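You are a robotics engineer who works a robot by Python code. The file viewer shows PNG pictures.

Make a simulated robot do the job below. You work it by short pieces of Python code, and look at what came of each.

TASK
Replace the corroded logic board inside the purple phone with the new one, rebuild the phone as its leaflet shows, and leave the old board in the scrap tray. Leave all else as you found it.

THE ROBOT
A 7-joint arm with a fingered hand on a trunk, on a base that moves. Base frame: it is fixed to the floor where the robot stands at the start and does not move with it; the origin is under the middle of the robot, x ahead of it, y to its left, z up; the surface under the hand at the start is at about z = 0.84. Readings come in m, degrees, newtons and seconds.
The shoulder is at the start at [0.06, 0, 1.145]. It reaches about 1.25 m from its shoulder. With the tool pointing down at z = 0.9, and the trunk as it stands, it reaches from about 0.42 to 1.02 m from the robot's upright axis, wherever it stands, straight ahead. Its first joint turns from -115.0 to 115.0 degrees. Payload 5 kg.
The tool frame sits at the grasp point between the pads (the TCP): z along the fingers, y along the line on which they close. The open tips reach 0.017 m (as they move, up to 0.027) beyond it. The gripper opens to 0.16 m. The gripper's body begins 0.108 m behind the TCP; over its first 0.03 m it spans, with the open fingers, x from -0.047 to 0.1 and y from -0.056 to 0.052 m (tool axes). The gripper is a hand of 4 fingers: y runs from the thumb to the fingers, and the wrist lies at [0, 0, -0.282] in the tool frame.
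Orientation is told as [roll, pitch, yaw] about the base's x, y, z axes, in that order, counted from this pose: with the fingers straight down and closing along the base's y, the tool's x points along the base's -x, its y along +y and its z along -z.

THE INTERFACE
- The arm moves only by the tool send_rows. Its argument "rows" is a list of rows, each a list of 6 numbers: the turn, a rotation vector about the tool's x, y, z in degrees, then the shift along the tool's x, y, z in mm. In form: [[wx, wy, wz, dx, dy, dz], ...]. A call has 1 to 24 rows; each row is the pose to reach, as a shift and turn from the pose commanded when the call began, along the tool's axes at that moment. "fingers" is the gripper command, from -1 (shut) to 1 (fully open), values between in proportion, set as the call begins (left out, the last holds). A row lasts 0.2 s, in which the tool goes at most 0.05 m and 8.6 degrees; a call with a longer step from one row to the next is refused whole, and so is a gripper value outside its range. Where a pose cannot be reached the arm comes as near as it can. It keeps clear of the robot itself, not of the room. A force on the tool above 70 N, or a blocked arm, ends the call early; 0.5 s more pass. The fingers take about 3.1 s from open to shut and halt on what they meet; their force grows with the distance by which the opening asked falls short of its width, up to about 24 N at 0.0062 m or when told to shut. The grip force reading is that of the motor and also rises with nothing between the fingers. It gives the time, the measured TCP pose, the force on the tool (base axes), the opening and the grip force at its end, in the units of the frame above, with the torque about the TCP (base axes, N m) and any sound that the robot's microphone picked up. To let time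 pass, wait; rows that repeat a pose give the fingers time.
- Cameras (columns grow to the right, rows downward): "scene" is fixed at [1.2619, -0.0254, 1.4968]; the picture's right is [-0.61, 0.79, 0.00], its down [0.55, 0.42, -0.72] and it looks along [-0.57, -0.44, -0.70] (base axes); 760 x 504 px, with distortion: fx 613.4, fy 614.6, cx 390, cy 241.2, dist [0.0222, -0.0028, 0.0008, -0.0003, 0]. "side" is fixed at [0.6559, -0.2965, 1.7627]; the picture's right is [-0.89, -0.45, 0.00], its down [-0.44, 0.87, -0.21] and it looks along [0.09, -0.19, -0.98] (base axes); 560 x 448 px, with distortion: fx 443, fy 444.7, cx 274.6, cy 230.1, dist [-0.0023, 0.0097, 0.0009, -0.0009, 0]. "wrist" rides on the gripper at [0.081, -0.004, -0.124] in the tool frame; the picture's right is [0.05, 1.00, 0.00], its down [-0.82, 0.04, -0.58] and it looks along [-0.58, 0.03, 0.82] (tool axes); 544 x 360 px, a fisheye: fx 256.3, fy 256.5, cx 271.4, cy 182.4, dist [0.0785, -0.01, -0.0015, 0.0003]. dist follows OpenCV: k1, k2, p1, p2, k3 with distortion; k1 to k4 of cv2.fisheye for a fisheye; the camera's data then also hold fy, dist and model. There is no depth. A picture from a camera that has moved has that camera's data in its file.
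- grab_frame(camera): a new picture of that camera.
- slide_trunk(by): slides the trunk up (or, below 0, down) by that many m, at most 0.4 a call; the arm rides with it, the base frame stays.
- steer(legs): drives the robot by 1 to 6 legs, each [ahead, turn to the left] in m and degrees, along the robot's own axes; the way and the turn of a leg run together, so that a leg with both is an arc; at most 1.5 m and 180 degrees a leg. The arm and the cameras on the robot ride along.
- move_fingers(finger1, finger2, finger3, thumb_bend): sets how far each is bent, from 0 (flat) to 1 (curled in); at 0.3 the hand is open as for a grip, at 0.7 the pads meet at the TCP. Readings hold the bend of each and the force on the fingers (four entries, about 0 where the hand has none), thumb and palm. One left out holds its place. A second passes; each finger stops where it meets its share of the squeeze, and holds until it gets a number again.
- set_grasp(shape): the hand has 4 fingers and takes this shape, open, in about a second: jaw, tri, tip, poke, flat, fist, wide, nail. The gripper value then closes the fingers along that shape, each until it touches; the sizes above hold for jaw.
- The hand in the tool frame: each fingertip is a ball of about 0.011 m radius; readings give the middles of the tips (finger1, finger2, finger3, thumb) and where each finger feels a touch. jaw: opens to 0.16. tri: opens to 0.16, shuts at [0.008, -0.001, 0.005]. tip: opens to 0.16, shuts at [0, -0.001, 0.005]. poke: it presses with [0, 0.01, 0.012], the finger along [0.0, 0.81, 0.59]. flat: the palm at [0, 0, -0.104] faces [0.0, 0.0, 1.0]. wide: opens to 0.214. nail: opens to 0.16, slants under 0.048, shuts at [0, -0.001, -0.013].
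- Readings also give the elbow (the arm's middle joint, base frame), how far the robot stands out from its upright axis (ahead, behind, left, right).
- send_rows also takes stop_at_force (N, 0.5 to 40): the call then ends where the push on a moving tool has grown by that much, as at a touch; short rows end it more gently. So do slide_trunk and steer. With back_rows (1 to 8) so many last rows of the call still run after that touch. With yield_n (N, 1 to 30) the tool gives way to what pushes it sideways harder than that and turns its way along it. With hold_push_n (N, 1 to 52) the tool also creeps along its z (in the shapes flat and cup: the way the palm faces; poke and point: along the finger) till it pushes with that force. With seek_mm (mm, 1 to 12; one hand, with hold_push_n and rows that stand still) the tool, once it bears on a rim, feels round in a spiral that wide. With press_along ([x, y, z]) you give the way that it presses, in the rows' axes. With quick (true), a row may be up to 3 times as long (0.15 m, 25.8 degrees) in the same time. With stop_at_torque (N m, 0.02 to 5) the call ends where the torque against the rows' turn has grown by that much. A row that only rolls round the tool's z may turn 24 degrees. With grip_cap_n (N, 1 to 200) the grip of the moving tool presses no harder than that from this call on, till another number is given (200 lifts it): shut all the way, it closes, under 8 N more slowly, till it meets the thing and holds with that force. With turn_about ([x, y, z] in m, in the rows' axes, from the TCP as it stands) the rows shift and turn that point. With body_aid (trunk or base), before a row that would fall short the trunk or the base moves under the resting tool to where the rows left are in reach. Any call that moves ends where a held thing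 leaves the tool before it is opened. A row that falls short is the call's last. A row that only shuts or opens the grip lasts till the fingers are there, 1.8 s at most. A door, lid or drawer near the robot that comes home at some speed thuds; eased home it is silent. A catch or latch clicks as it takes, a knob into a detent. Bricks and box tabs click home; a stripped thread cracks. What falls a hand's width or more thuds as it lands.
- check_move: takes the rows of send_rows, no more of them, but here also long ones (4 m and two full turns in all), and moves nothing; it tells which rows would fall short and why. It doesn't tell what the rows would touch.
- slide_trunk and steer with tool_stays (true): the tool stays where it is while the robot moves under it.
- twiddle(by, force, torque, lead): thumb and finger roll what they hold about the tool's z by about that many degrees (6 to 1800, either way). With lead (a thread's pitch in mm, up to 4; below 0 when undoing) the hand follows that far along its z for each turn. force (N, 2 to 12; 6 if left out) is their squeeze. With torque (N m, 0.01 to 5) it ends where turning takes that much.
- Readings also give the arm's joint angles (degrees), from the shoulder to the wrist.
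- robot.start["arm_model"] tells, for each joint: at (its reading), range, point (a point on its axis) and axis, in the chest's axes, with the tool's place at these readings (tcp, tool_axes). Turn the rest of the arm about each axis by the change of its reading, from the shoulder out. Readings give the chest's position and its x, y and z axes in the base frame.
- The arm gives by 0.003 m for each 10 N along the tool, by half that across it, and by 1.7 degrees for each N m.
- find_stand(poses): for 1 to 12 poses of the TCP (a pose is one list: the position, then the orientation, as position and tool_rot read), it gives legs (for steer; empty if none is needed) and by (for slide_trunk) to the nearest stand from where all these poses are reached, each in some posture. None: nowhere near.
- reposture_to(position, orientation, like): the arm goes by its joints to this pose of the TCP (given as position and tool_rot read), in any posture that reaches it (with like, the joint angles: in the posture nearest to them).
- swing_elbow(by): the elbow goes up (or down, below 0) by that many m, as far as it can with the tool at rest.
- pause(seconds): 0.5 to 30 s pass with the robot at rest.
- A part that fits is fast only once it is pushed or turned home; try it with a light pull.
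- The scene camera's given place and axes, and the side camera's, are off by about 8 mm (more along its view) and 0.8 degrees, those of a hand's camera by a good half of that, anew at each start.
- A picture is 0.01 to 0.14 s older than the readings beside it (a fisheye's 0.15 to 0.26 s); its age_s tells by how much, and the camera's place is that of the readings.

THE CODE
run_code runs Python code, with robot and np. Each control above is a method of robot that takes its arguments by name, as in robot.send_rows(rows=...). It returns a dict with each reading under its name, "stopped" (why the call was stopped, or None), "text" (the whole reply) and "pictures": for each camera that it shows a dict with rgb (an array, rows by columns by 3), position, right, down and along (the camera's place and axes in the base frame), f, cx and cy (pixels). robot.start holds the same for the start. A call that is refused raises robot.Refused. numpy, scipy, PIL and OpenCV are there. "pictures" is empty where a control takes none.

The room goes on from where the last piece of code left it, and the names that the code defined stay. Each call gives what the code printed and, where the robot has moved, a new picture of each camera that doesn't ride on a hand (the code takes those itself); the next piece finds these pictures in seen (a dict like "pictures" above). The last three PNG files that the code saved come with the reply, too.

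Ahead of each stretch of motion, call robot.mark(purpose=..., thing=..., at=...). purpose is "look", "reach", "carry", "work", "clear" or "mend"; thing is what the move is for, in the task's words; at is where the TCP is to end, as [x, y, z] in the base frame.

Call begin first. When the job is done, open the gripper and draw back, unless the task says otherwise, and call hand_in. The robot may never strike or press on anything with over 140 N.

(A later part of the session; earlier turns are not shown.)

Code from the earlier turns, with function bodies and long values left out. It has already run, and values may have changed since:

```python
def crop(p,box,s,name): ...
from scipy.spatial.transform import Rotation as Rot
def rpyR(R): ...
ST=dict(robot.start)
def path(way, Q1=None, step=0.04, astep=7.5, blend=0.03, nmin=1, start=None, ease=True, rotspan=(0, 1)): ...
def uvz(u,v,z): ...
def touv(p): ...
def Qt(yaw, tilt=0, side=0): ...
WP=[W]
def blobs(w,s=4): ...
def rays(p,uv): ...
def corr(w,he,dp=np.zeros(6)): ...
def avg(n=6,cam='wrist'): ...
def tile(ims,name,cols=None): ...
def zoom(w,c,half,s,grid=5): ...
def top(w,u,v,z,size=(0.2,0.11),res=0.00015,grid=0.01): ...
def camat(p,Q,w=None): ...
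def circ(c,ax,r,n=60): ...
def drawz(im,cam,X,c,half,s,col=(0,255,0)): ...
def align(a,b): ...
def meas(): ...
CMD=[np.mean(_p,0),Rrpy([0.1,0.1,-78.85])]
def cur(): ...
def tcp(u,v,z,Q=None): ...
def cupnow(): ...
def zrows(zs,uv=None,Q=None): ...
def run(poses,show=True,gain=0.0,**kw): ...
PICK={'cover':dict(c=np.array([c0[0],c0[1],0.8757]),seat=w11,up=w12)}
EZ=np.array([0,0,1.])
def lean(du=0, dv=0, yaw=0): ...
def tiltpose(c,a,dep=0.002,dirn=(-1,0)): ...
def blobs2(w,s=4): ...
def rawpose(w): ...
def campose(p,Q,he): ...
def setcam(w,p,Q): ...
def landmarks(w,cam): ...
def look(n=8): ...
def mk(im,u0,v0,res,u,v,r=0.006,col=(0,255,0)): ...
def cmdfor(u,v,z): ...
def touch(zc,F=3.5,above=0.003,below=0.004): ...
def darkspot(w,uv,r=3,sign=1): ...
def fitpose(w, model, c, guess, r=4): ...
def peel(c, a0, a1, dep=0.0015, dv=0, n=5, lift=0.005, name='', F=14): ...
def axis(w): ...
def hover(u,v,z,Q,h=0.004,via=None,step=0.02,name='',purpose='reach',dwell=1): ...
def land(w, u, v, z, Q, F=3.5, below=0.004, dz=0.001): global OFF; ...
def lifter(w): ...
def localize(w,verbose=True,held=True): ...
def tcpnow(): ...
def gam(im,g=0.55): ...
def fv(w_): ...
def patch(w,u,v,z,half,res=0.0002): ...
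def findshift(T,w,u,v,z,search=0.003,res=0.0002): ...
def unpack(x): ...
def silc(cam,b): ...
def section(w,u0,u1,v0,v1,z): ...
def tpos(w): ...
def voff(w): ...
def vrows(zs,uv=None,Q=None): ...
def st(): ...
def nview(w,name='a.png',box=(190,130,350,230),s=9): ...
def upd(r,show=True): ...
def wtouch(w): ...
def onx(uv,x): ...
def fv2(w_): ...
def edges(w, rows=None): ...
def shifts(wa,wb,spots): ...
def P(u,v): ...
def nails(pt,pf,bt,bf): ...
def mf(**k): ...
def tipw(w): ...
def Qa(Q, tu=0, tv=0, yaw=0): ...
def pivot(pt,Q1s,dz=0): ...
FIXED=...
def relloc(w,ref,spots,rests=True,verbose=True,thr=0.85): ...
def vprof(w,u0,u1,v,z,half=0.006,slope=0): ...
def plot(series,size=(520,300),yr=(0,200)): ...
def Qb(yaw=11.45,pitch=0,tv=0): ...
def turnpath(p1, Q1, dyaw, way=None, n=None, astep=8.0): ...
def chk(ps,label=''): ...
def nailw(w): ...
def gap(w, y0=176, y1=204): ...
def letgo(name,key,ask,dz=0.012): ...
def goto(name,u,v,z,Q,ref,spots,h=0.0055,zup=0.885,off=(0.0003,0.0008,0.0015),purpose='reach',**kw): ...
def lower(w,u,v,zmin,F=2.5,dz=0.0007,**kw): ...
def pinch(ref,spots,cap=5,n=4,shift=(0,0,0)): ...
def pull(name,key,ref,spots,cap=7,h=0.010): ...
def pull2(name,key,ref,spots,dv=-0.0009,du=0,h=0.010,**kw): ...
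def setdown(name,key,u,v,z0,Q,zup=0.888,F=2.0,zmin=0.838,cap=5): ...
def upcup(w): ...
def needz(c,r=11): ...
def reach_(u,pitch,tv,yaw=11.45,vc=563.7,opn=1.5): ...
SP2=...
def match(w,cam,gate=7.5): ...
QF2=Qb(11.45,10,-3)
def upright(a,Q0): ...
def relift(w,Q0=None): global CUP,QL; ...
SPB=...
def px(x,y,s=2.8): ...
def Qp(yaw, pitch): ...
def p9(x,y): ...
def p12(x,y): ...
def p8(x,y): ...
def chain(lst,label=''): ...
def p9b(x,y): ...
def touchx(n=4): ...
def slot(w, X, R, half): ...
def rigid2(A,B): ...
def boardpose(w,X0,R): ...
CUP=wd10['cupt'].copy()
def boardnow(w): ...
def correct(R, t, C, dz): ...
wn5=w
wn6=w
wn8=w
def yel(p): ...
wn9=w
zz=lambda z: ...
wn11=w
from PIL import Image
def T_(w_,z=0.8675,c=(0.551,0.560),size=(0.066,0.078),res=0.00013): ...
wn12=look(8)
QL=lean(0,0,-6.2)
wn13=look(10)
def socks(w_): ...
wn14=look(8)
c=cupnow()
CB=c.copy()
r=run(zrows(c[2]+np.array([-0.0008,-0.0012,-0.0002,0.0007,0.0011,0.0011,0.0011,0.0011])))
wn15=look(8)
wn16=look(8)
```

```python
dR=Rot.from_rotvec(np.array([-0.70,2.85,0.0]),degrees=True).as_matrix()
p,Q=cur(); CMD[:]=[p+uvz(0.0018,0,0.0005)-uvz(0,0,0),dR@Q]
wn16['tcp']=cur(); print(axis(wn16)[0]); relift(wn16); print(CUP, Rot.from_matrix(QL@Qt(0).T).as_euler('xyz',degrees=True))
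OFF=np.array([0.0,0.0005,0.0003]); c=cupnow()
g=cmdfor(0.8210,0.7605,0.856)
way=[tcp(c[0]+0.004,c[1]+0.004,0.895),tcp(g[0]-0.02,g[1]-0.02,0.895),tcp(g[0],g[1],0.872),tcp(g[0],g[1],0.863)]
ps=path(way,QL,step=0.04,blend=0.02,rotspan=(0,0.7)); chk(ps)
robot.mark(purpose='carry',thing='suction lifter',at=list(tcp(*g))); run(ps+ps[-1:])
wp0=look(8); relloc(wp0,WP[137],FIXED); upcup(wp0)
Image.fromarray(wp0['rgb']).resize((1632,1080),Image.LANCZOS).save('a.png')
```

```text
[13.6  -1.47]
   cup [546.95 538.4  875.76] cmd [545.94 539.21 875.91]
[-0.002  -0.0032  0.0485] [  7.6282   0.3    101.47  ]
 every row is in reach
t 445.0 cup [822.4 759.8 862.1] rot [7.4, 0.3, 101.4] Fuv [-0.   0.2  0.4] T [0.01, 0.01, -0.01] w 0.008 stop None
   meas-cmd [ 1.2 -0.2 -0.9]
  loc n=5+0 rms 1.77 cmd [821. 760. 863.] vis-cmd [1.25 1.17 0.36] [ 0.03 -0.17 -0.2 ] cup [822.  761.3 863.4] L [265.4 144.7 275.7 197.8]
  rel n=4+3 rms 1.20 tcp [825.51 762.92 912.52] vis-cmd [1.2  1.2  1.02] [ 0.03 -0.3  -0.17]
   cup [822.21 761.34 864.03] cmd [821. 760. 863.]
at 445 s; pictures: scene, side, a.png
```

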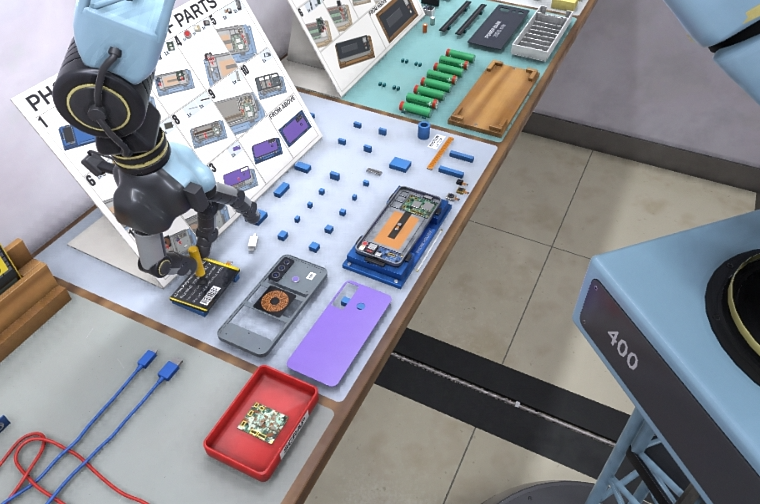

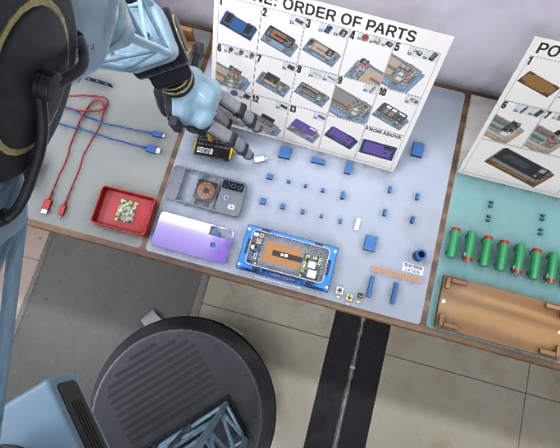

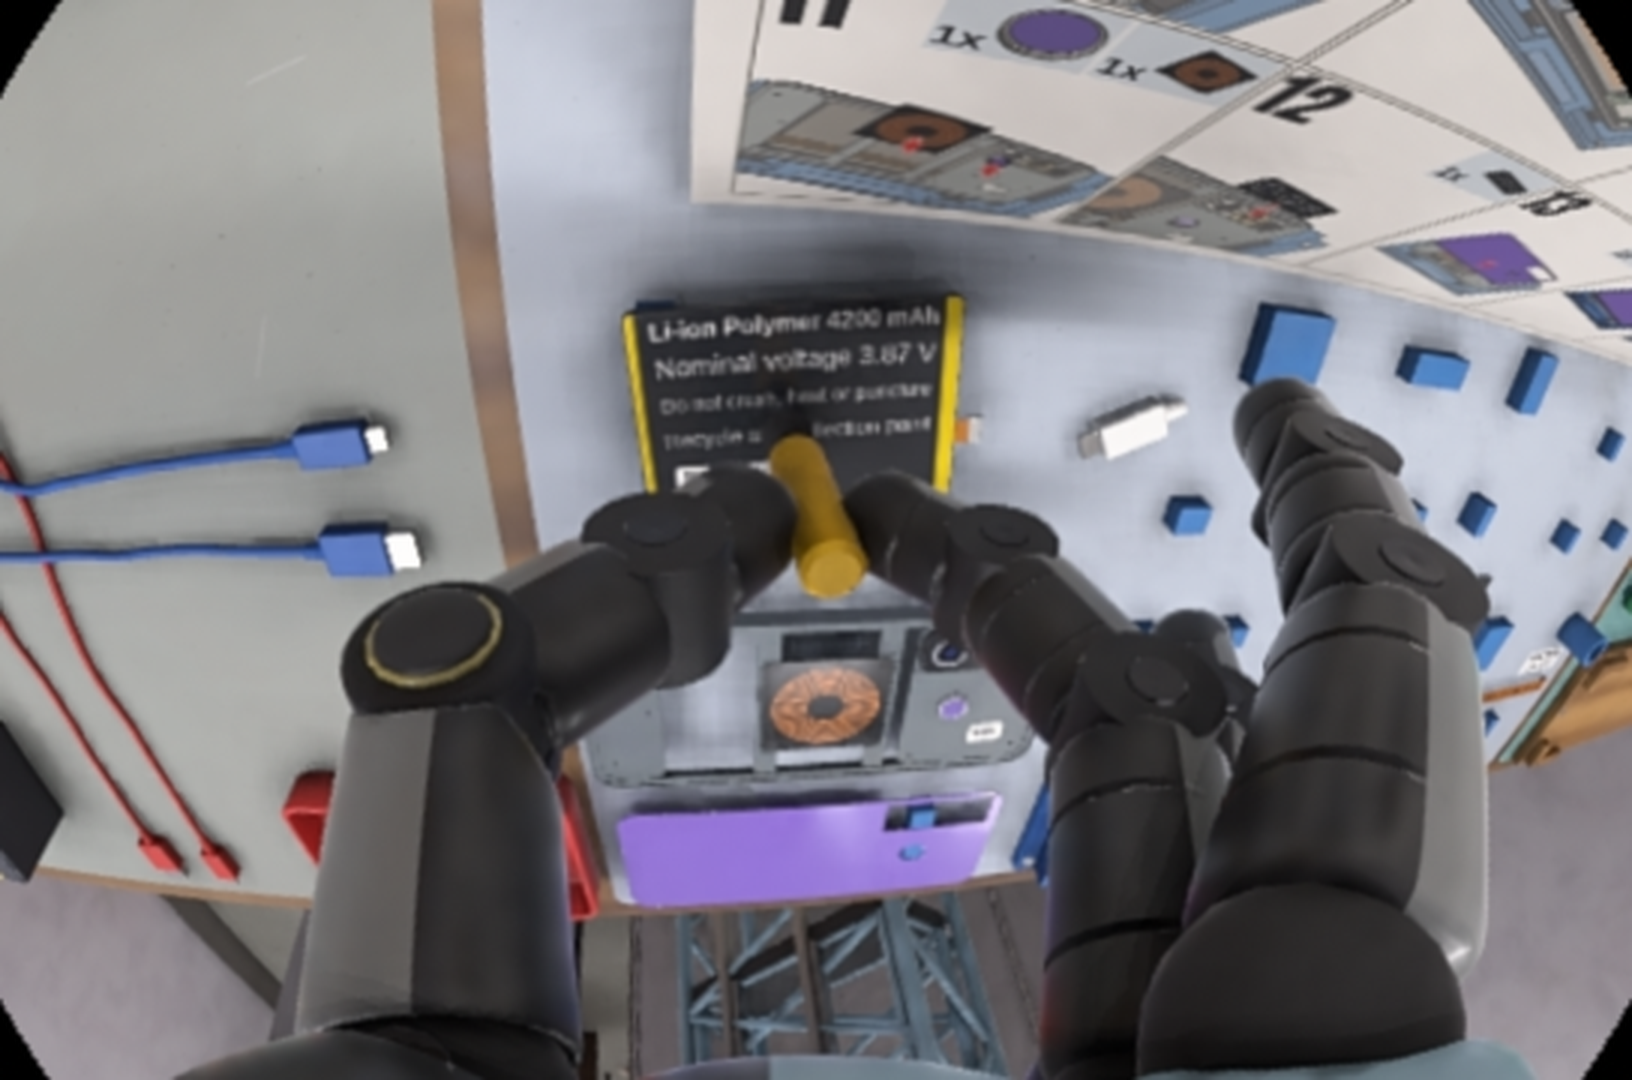

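```python
print(axis(wp0)[0])
r=land(wp0,0.8215,0.7610,0.8559,QL,F=3.0,below=0.004,dz=0.001); st()
wp1=look(8); relloc(wp1,WP[137],FIXED); upcup(wp1); print(axis(wp1)[0])
nview(wp1,'a.png',(190,90,350,210),8)
```

```text
[-0.07 -1.23]
t 447.7 cup [820.  758.4 854.5] rot [7.5, 0.4, 101.4] Fuv [0.9 0.1 1.6] T [0.02, 0.01, 0.01] w 0.008 stop stopped in row 11: the force on the tool changed by as much as was asked; the commanded pose now lies on the row's line, as far along as the tool got
   >> stopped in row 11: the force on the tool changed by as much as was asked; the commanded pose now lies on the row's line, as far along as the tool got
   tips [0.0009, 0.0163, 0.007] [0.0, -0.0144, 0.0027] touch [None, [-0.0003, 0.0101, 0.006], None, [-0.0005, -0.0034, 0.0044]] ff [0.0, 15.2, 0.0, 0.1, 14.9, 0.0] 16.6 bend [0.27, 0.67, 0.27, 0.68] idle [0.0303, 0.0954, 0.0039]
  loc n=6+0 rms 4.16 cmd [820.3 759.7 854.5] vis-cmd [1.31 2.22 1.47] [-0.01 -0.26 -0.27] cup [821.1 761.7 856. ] L [265.7 145.1 275.6 197.9]
  rel n=5+2 rms 2.37 tcp [824.29 763.14 904.17] vis-cmd [0.69 1.76 1.17] [-0.06 -0.28 -0.22]
   cup [820.71 761.29 855.71] cmd [820.29 759.66 854.5 ]
[ 0.24 -1.07]
at 448 s; pictures: scene, side, a.png
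```

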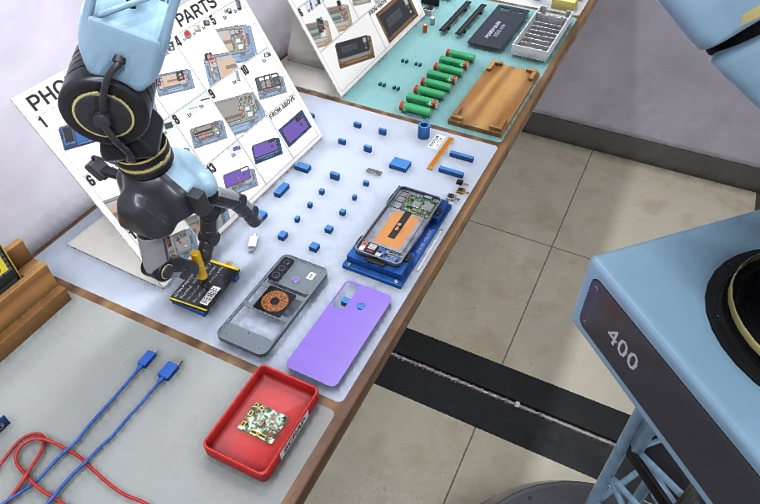

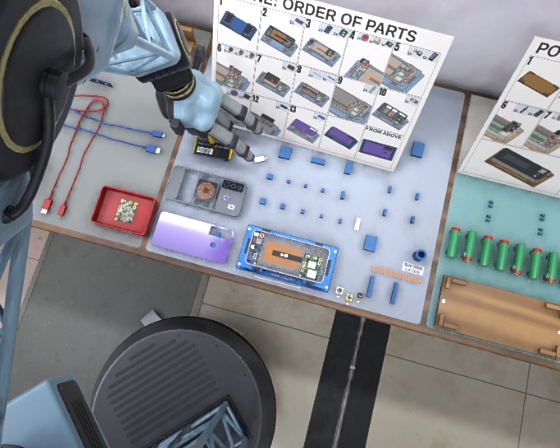

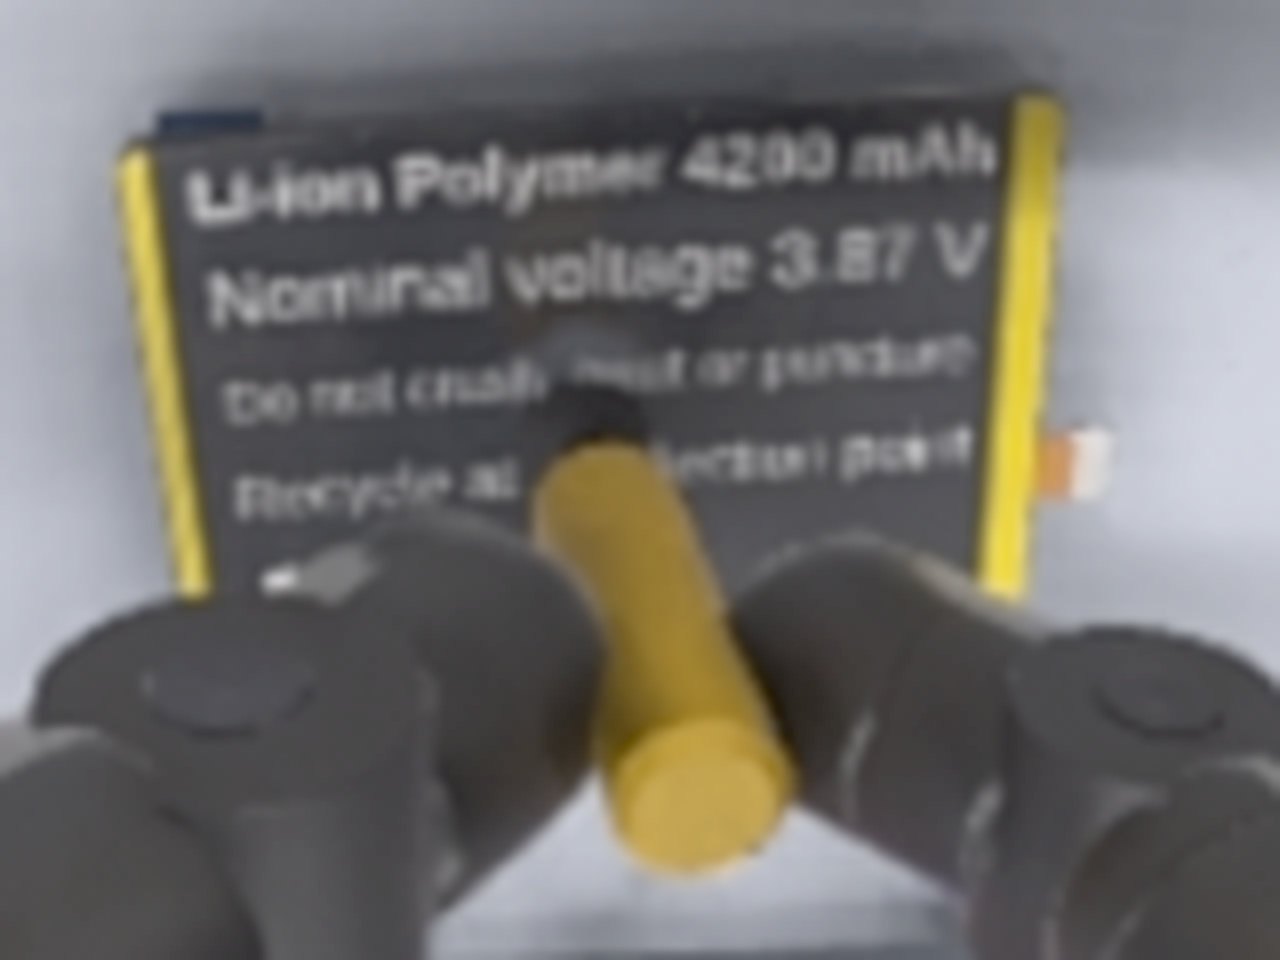

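```python
c=cupnow(); robot.mark(purpose='carry',thing='suction lifter',at=list(tcp(*c)))
r=run(zrows(c[2]+np.array([-0.0008,-0.0012,-0.0004,0.0]))); PARK=dict(pic=wp1,cmd=cur(),CUP=CUP.copy(),QL=QL.copy())
p,Q=cur(); robot.mark(purpose='clear',thing='suction lifter',at=list(p+EZ*0.04))
r=run([(p,Q)]*2+[(p+EZ*z,Q) for z in (0.003,0.012,0.026,0.036,0.04)],fingers=fv(0.04),grip_cap_n=200)
HELD=False; CUP=np.zeros(3)
wp2=look(8); Image.fromarray(wp2['rgb']).resize((1632,1080),Image.LANCZOS).save('a.png')
for k in ['hover','seat','up','rest','left']:
    w_=PICK['front'][k]; print(k,(tpos(w_)*1000).round(2),(voff(w_)*1000).round(2))
print(PICK['front']['tips'],PICK['front']['resttips'],PICK['front']['touch'])
```

```text
t 448.6 cup [819.9 758.1 854.5] rot [7.5, 0.4, 101.4] Fuv [ 0.  -0.2  0.9] T [0.02, 0.03, 0.02] w 0.008 stop None
   meas-cmd [-0.5 -1.7  0. ]
t 451.6 cup [820.3 759.1 895.3] rot [7.5, 0.4, 101.4] Fuv [-1.1  0.2 -0.2] T [-0.03, 0.01, -0.02] w 0.0398 stop None
   meas-cmd [-0.1 -0.7  0.8]
  loc n=11+0 rms 1.64 cmd [823.6 761.4 943. ] vis-cmd [-0.36  1.15 -0.26] [-0.13 -0.27 -0.22]
hover [532.78 561.46 873.28] [-1.32  0.96 -0.12]
seat [533.9  563.21 866.99] [ 0.04  1.91 -1.31]
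up [534.13 563.21 874.93] [ 0.27  1.92 -3.37]
rest [611.27 560.32 866.43] [-0.73  1.82  0.03]
left [611.5  559.85 880.91] [-0.5   1.35  0.51]
[[0.0305, 0.114, -0.0058], [-0.0002, 0.0093, -0.0118], [-0.0303, 0.1132, -0.0036], [-0.0003, -0.0128, -0.0136]] [[0.0307, 0.0986, 0.0027], [0.0003, 0.0092, -0.0118], [-0.0299, 0.1041, 0.0019], [-0.0001, -0.0126, -0.0145]] [None, [0.0059, 0.003, -0.0017], None, [0.0051, -0.0048, -0.0025]]
at 452 s; pictures: scene, side, a.png
```

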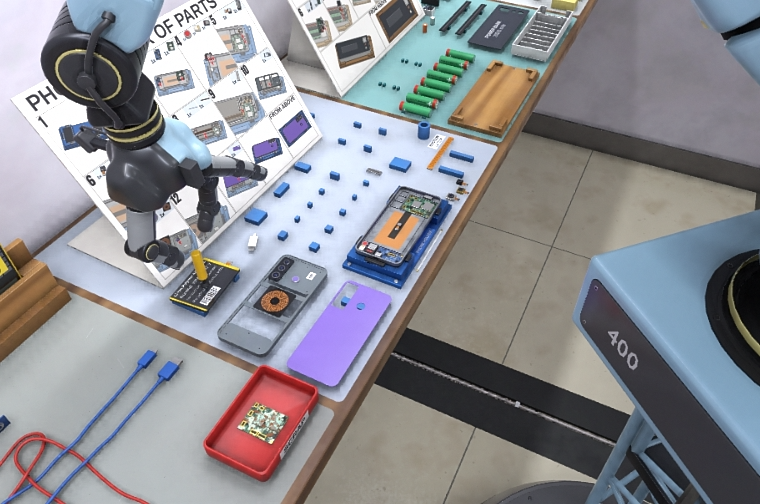

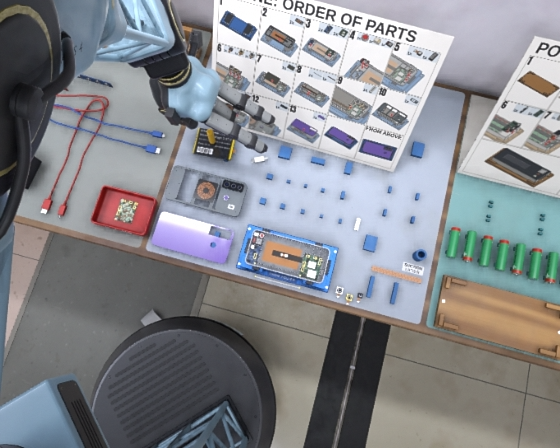

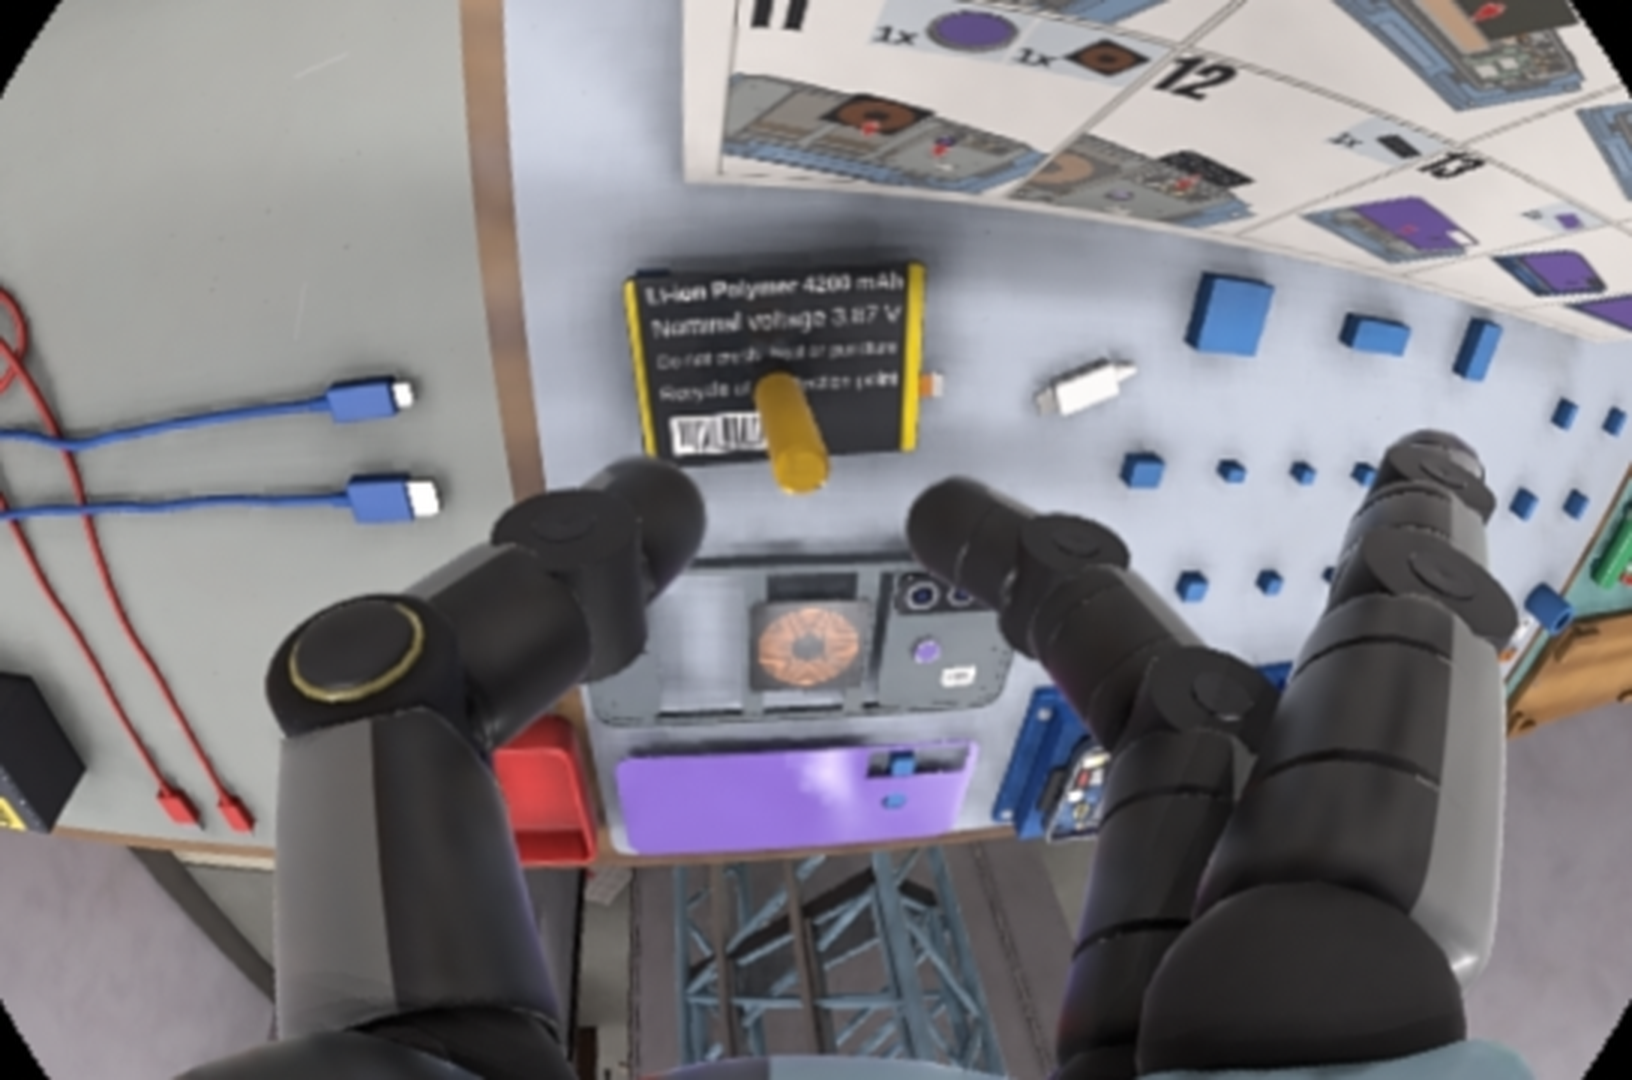

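```python
ims=[]
for k in ['seat','up','rest','left']:
    ims.append(gam(crop(PICK['front'][k],(215,130,325,230),7,'x.png'),0.7))
Image.fromarray(np.vstack([np.hstack(ims[:2]),np.hstack(ims[2:])])).save('a.png')
Image.fromarray(np.hstack([gam(top(w_,0.606,0.561,0.869,(0.04,0.03),0.00008),0.7) for w_ in (PICK['front']['left'],wn13,wn16)])).save('b.png')
print(SP2); print(FIXED)
```

```text
[(0.5074, 0.5227, 0.8505, 0.004), (0.507, 0.5984, 0.85, 0.004), (0.5185, 0.5755, 0.868, 0.003), (0.5185, 0.5465, 0.868, 0.003), (0.502, 0.5125, 0.8498, 0.004), (0.502, 0.609, 0.8498, 0.004), (0.481, 0.5235, 0.848, 0.006), (0.461, 0.513, 0.848, 0.006), (0.524, 0.595, 0.8714, 0.004), (0.524, 0.527, 0.8714, 0.004), (0.477, 0.669, 0.8435, 0.006)]
[(0.59, 0.5196, 0.8498, 0.005), (0.605, 0.5196, 0.8498, 0.005), (0.62, 0.5196, 0.8498, 0.005), (0.6643, 0.5888, 0.8701, 0.005), (0.668, 0.576, 0.8695, 0.006), (0.527, 0.5518, 0.87, 0.004), (0.527, 0.541, 0.87, 0.004), (0.5074, 0.5227, 0.8505, 0.004), (0.507, 0.5984, 0.85, 0.004), (0.695, 0.5227, 0.8505, 0.004), (0.695, 0.5984, 0.8505, 0.004), (0.6745, 0.531, 0.8685, 0.003), (0.5525, 0.5212, 0.868, 0.003), (0.5394, 0.5212, 0.868, 0.003), (0.6505, 0.5212, 0.868, 0.003), (0.663, 0.5212, 0.868, 0.003), (0.676, 0.561, 0.87, 0.004)]
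at 452 s; pictures: x.png, a.png, b.png
```

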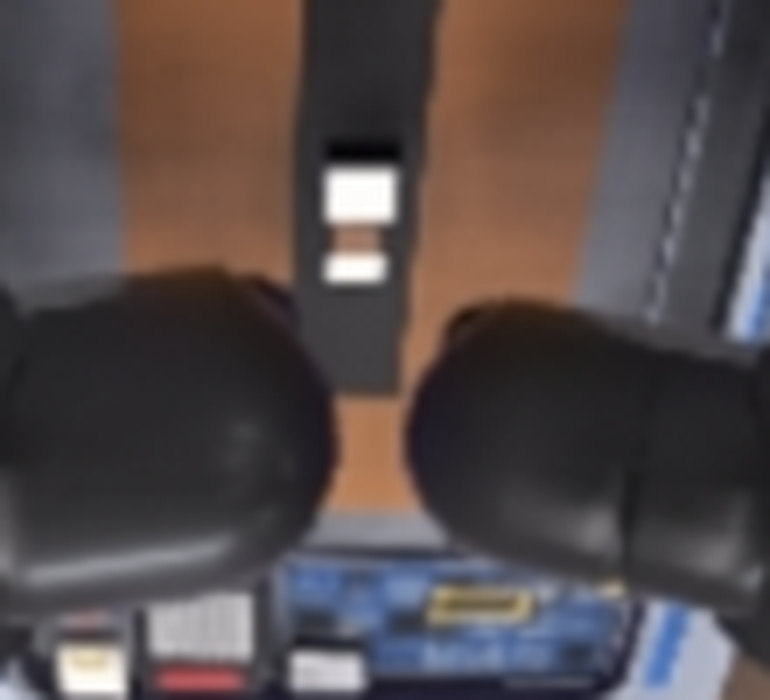

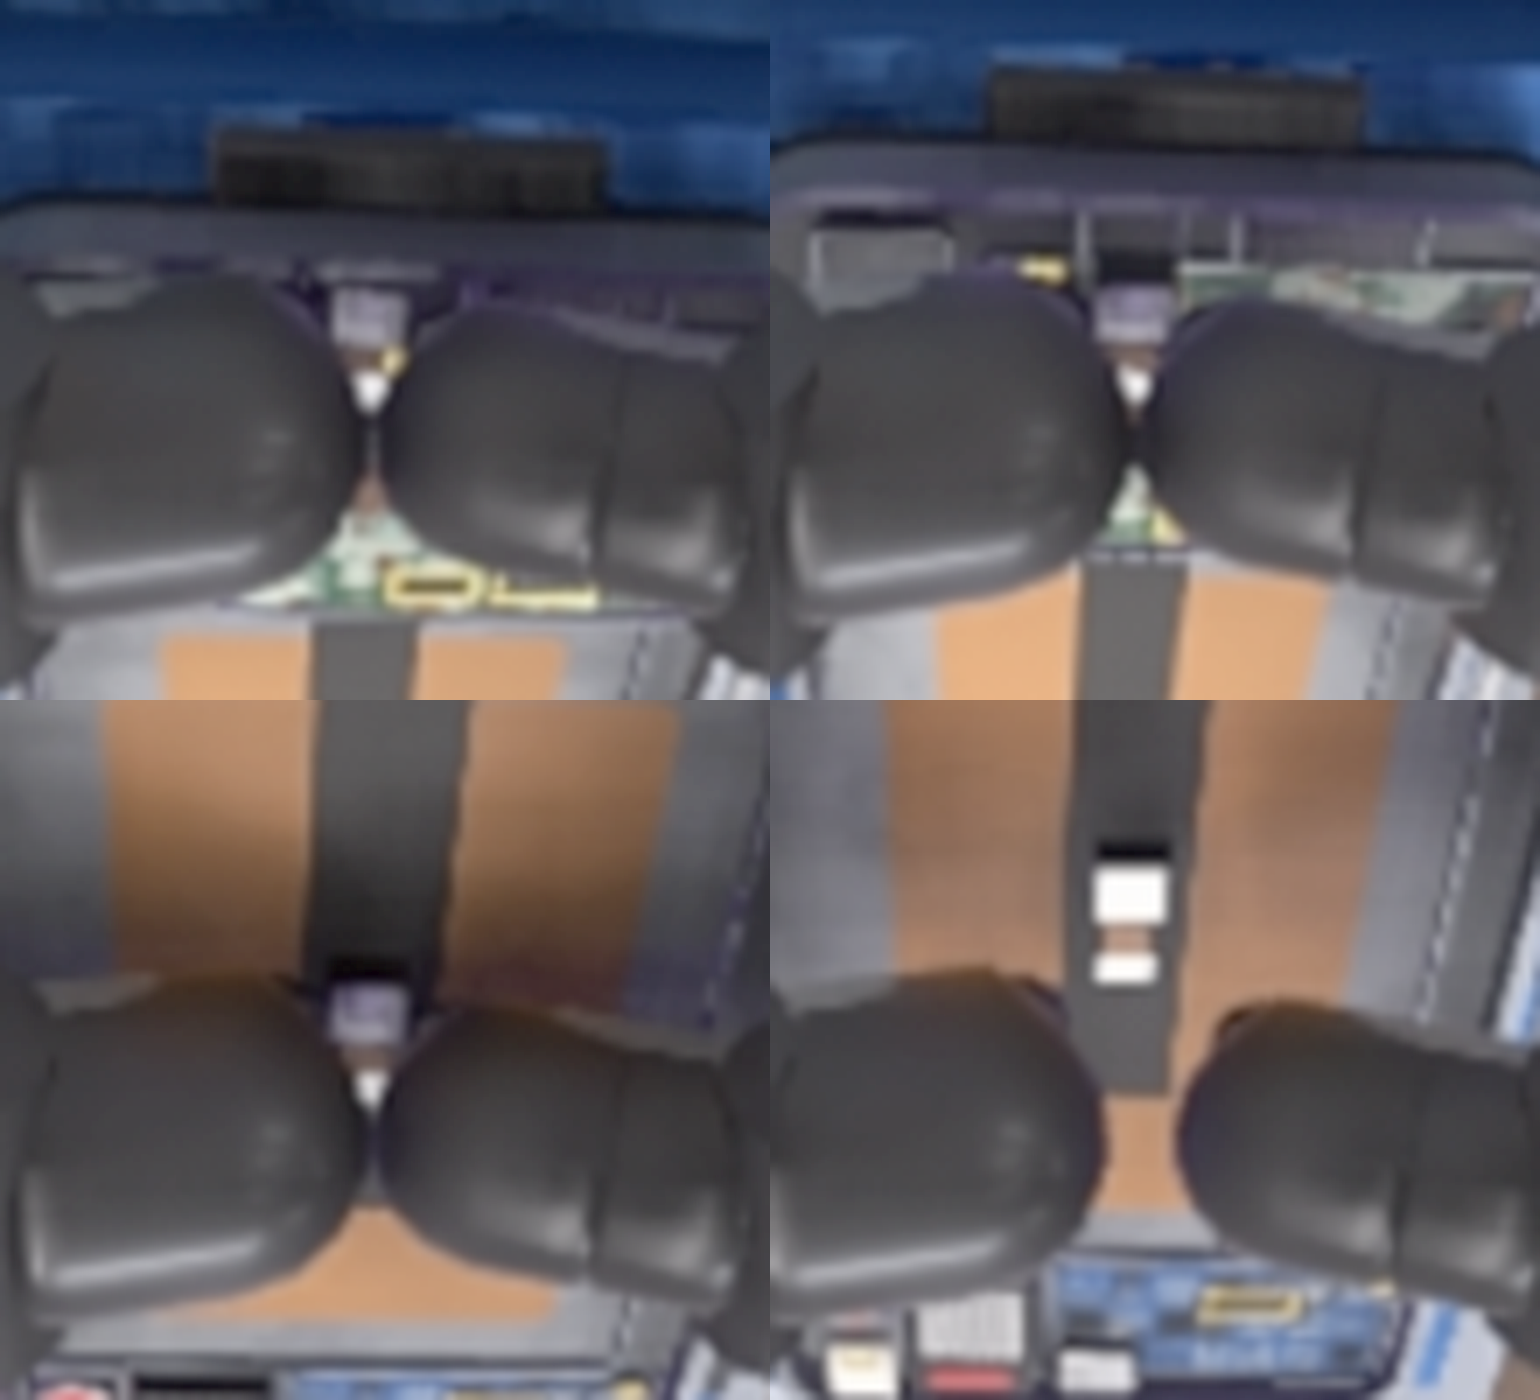

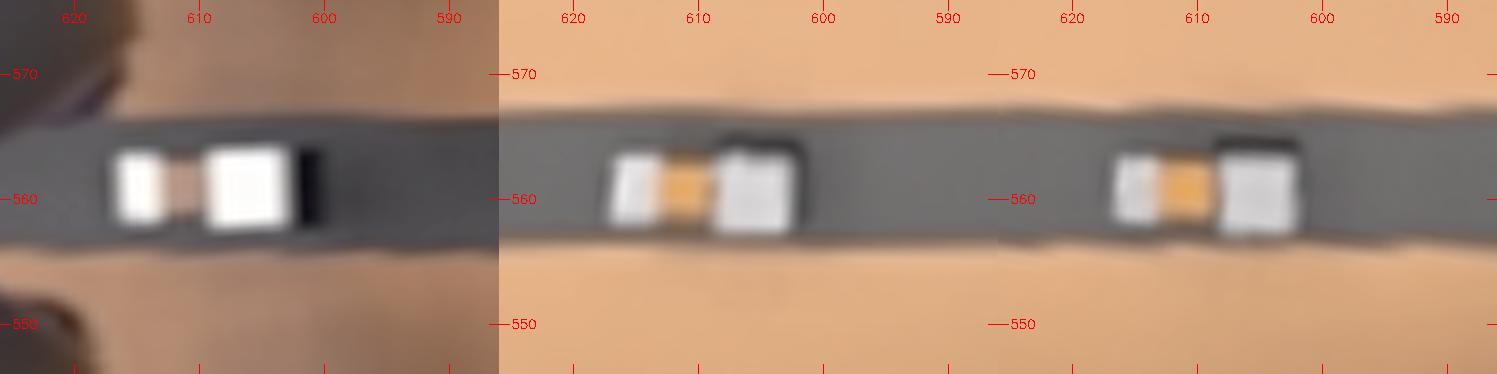

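```python
robot.mark(purpose='reach',thing='front camera',at=list(uvz(0.6113,0.5603,0.8664)))
g=np.array([0.6113,0.5603,0.8664])-[0.0,-0.0005,0.0]
ps=path([uvz(0.78,0.70,0.945),uvz(g[0]+0.01,g[1]+0.005,0.905),uvz(g[0],g[1],0.890),uvz(g[0],g[1],0.879)],QF2,step=0.022,astep=5.5,blend=0.03,rotspan=(0.05,0.85)); print(len(ps)); chk(ps[:24])
upd(robot.set_grasp(shape='nail'))
r=run(ps,fingers=fv(0.0035)); st(); print(ST['joint angles'])
```

```text
34
 every row is in reach
t 452.5 cup [823.5 760.5 943.3] rot [7.5, 0.4, 101.4] Fuv [0.3 0.4 0. ] T [0.0, 0.01, 0.0] w 0.1594 stop None
t 457.9 cup [648.9 585.9 910.9] rot [3.0, -9.5, 17.0] Fuv [-0.8  0.   0.5] T [0.02, 0.01, -0.02] w 0.0172 stop None
   meas-cmd [ 0.8 -2.6 -0.9]
t 460.6 cup [612.4 560.4 878.5] rot [3.2, -10.1, 11.4] Fuv [0.5 0.4 0.3] T [-0.01, -0.01, 0.01] w 0.0037 stop None
   meas-cmd [ 1.1 -0.4 -0.5]
   tips [0.0004, 0.0113, -0.0119] [-0.0003, -0.0149, -0.0137] touch None ff [0.0, 0.0, 0.1, 0.0, 0.0, 0.0] 0.1 bend [0.02, 0.74, 0.02, 0.86] idle [0.0296, 0.1245, -0.0152]
[100.7, 48.6, 26.3, 119.8, 149.5, -26.6, -6.8]
at 461 s; pictures: scene, side
```

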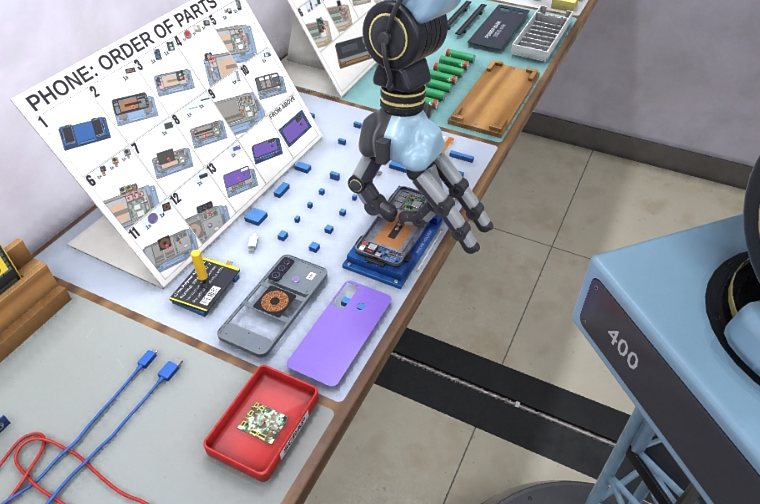

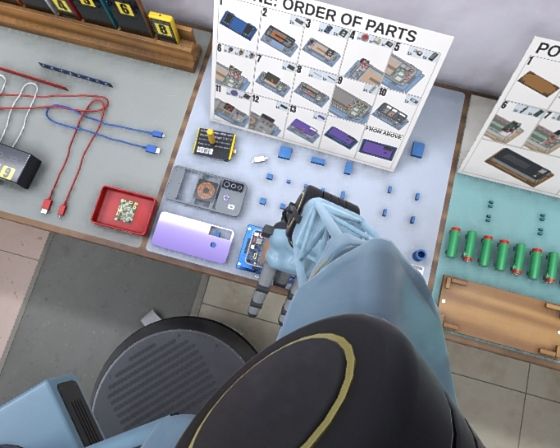

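```python
SP3=SP2[:6]+SP2[8:10]+[(0.527,0.546,0.8695,0.006),(0.555,0.585,0.866,0.005),(0.6643,0.5888,0.8701,0.005),(0.668,0.576,0.8695,0.006),(0.573,0.562,0.8655,0.004),(0.578,0.581,0.8655,0.004),(0.578,0.542,0.8655,0.004),(0.6745,0.531,0.8685,0.003),(0.676,0.561,0.87,0.004)]
wq0=look(10); relloc(wq0,PICK['front']['left'],SP3); nailw(wq0)
d,s=findshift(patch(PICK['front']['left'],0.6085,0.5608,0.869,0.007),wq0,0.6085,0.5608,0.869,0.003); print(d*1000,s)
Image.fromarray(np.hstack([gam(crop(w_,(215,130,325,230),7,'x.png'),0.7) for w_ in (PICK['front']['left'],wq0)])).save('a.png')
```

```text
loc n=6+0 rms 0.49 cmd [611.3 560.8 879. ] vis-cmd [ 0.44  0.18 -0.47] [0.32 0.12 0.02]
  rel n=6+8 rms 0.98 tcp [611.8  561.1  878.53] vis-cmd [ 0.5   0.3  -0.47] [0.37 0.02 0.  ]
    nails: thumb [611.6 566.9 879.5] finger [611.4 558.3 881.1]
[ 0.1213 -0.0832] 0.9877743124961853
at 461 s; pictures: x.png, a.png
```

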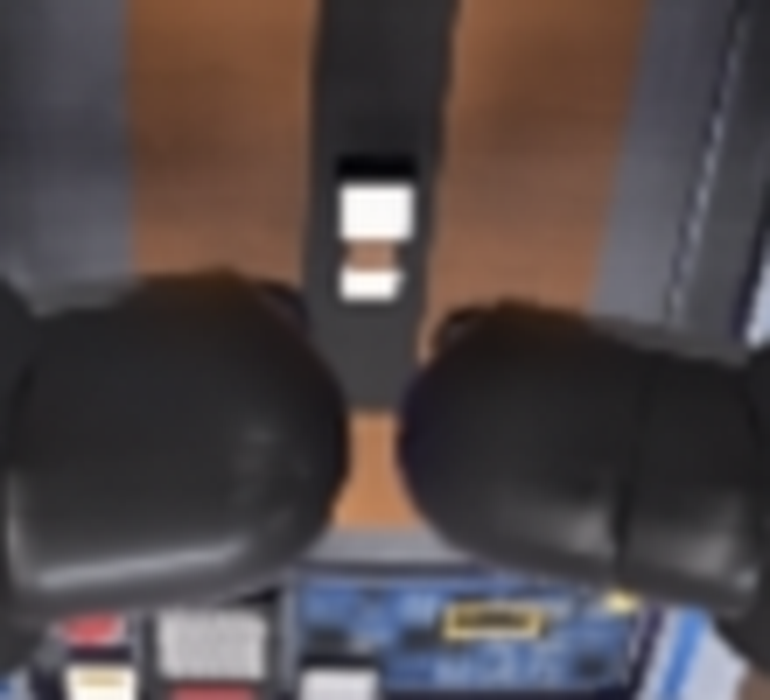

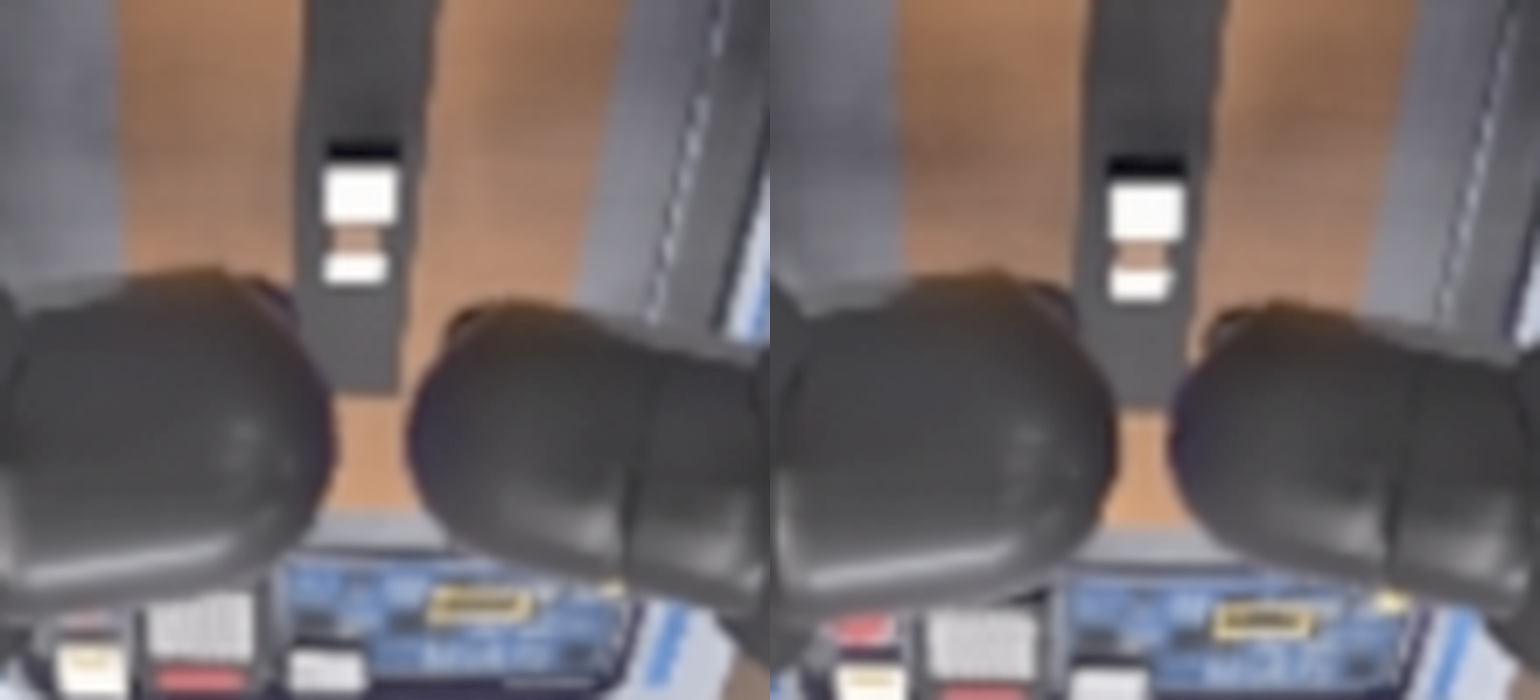

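```python
o=voff(wq0); u_,v_=0.6113-o[0],0.5596-o[1]; z_=0.8664-o[2]-0.0002
r=run(vrows([0.8760,0.8725,0.8700,0.8685,z_+0.0007,z_,z_],(u_,v_)),stop_at_force=2.5); st()
wq1=look(10); relloc(wq1,PICK['front']['rest'],SP3); nailw(wq1)
Image.fromarray(np.hstack([gam(crop(w_,(215,130,325,230),7,'x.png'),0.7) for w_ in (PICK['front']['rest'],wq1)])).save('a.png')
```

```text
t 462.3 cup [610.4 555.5 866.4] rot [3.3, -10.1, 11.4] Fuv [-0.3 -0.6 -0.2] T [-0.02, -0.03, -0.06] w 0.0038 stop None
   meas-cmd [-0.4 -3.8 -0.3]
   tips [0.0004, 0.0113, -0.0119] [0.0001, -0.014, -0.0141] touch None ff [0.0, 0.0, 0.1, 0.0, 0.1, 0.0] 0.1 bend [0.02, 0.74, 0.02, 0.86] idle [0.0296, 0.1245, -0.0152]
  loc n=6+0 rms 0.59 cmd [610.8 559.3 866.7] vis-cmd [ 0.05 -1.33  0.1 ] [ 0.22  0.13 -0.04]
  rel n=6+11 rms 2.08 tcp [610.59 557.96 866.97] vis-cmd [-0.21 -1.34  0.3 ] [0.29 0.07 0.04]
    nails: thumb [610.4 562.8 868. ] finger [610.2 555.2 869.5]
at 462 s; pictures: scene, side, x.png, a.png
```

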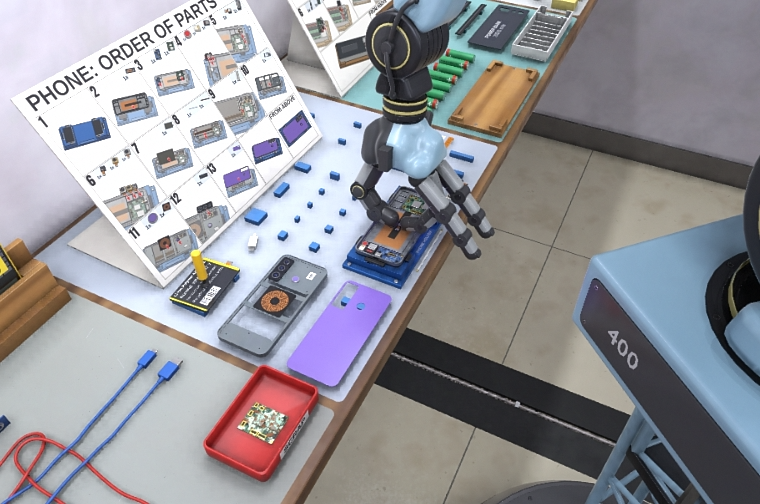

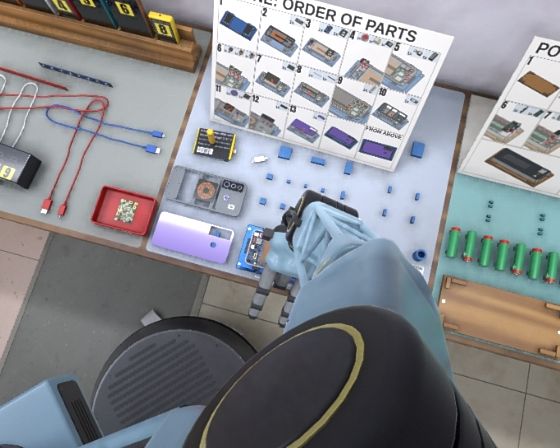

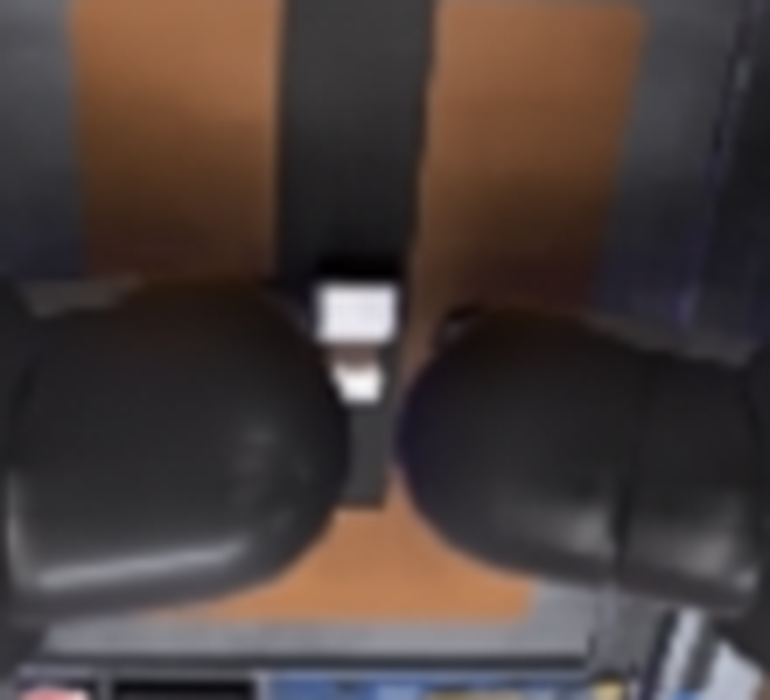

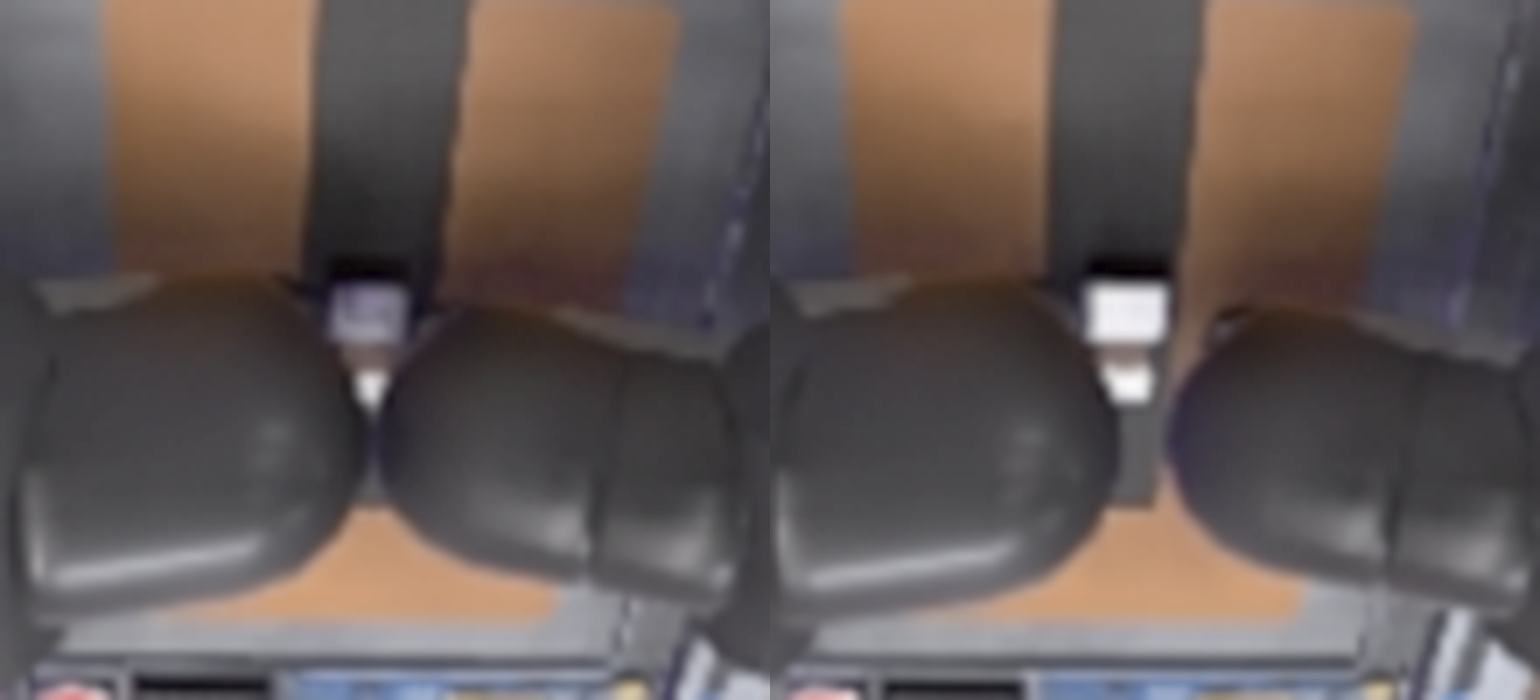

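```python
wq2=pinch(PICK['front']['rest'],SP3,cap=7,n=4,shift=(0.0004,0.0004,-0.0004))
Image.fromarray(np.hstack([gam(crop(w_,(235,145,305,205),11,'x.png'),0.7) for w_ in (PICK['front']['rest'],wq2)])).save('a.png')
```

```text
t 463.6 cup [611.3 556.6 867.2] rot [3.2, -10.0, 11.4] Fuv [-0.8  0.4  0.4] T [-0.04, -0.04, -0.01] w 0.0 stop None
   >> mean force: [-0.19, 0.5, 1.25]
   meas-cmd [ 0.1 -3.1  0.9]
   tips [0.0003, 0.0108, -0.0102] [-0.0006, -0.0117, -0.0137] touch [None, [0.0036, 0.0031, -0.0021], None, [0.0052, -0.0034, -0.0016]] ff [0.0, 5.8, 0.0, 0.0, 6.4, 0.0] 6.7 bend [0.14, 0.74, 0.14, 0.85] idle [0.0298, 0.1108, -0.0045]
  loc n=6+0 rms 0.59 cmd [611.2 559.7 866.3] vis-cmd [-0.15 -0.75  0.32] [ 0.24  0.11 -0.02]
  rel n=6+11 rms 1.58 tcp [610.86 558.86 866.49] vis-cmd [-0.35 -0.84  0.21] [0.18 0.1  0.04]
    ball centres: finger [608.7 548.6 877.1] thumb [609.2 571.3 879.4]
    contact [606.9 555.9 868.1]
    contact [605.5 562.3 867. ]
at 464 s; pictures: scene, side, x.png, a.png
```

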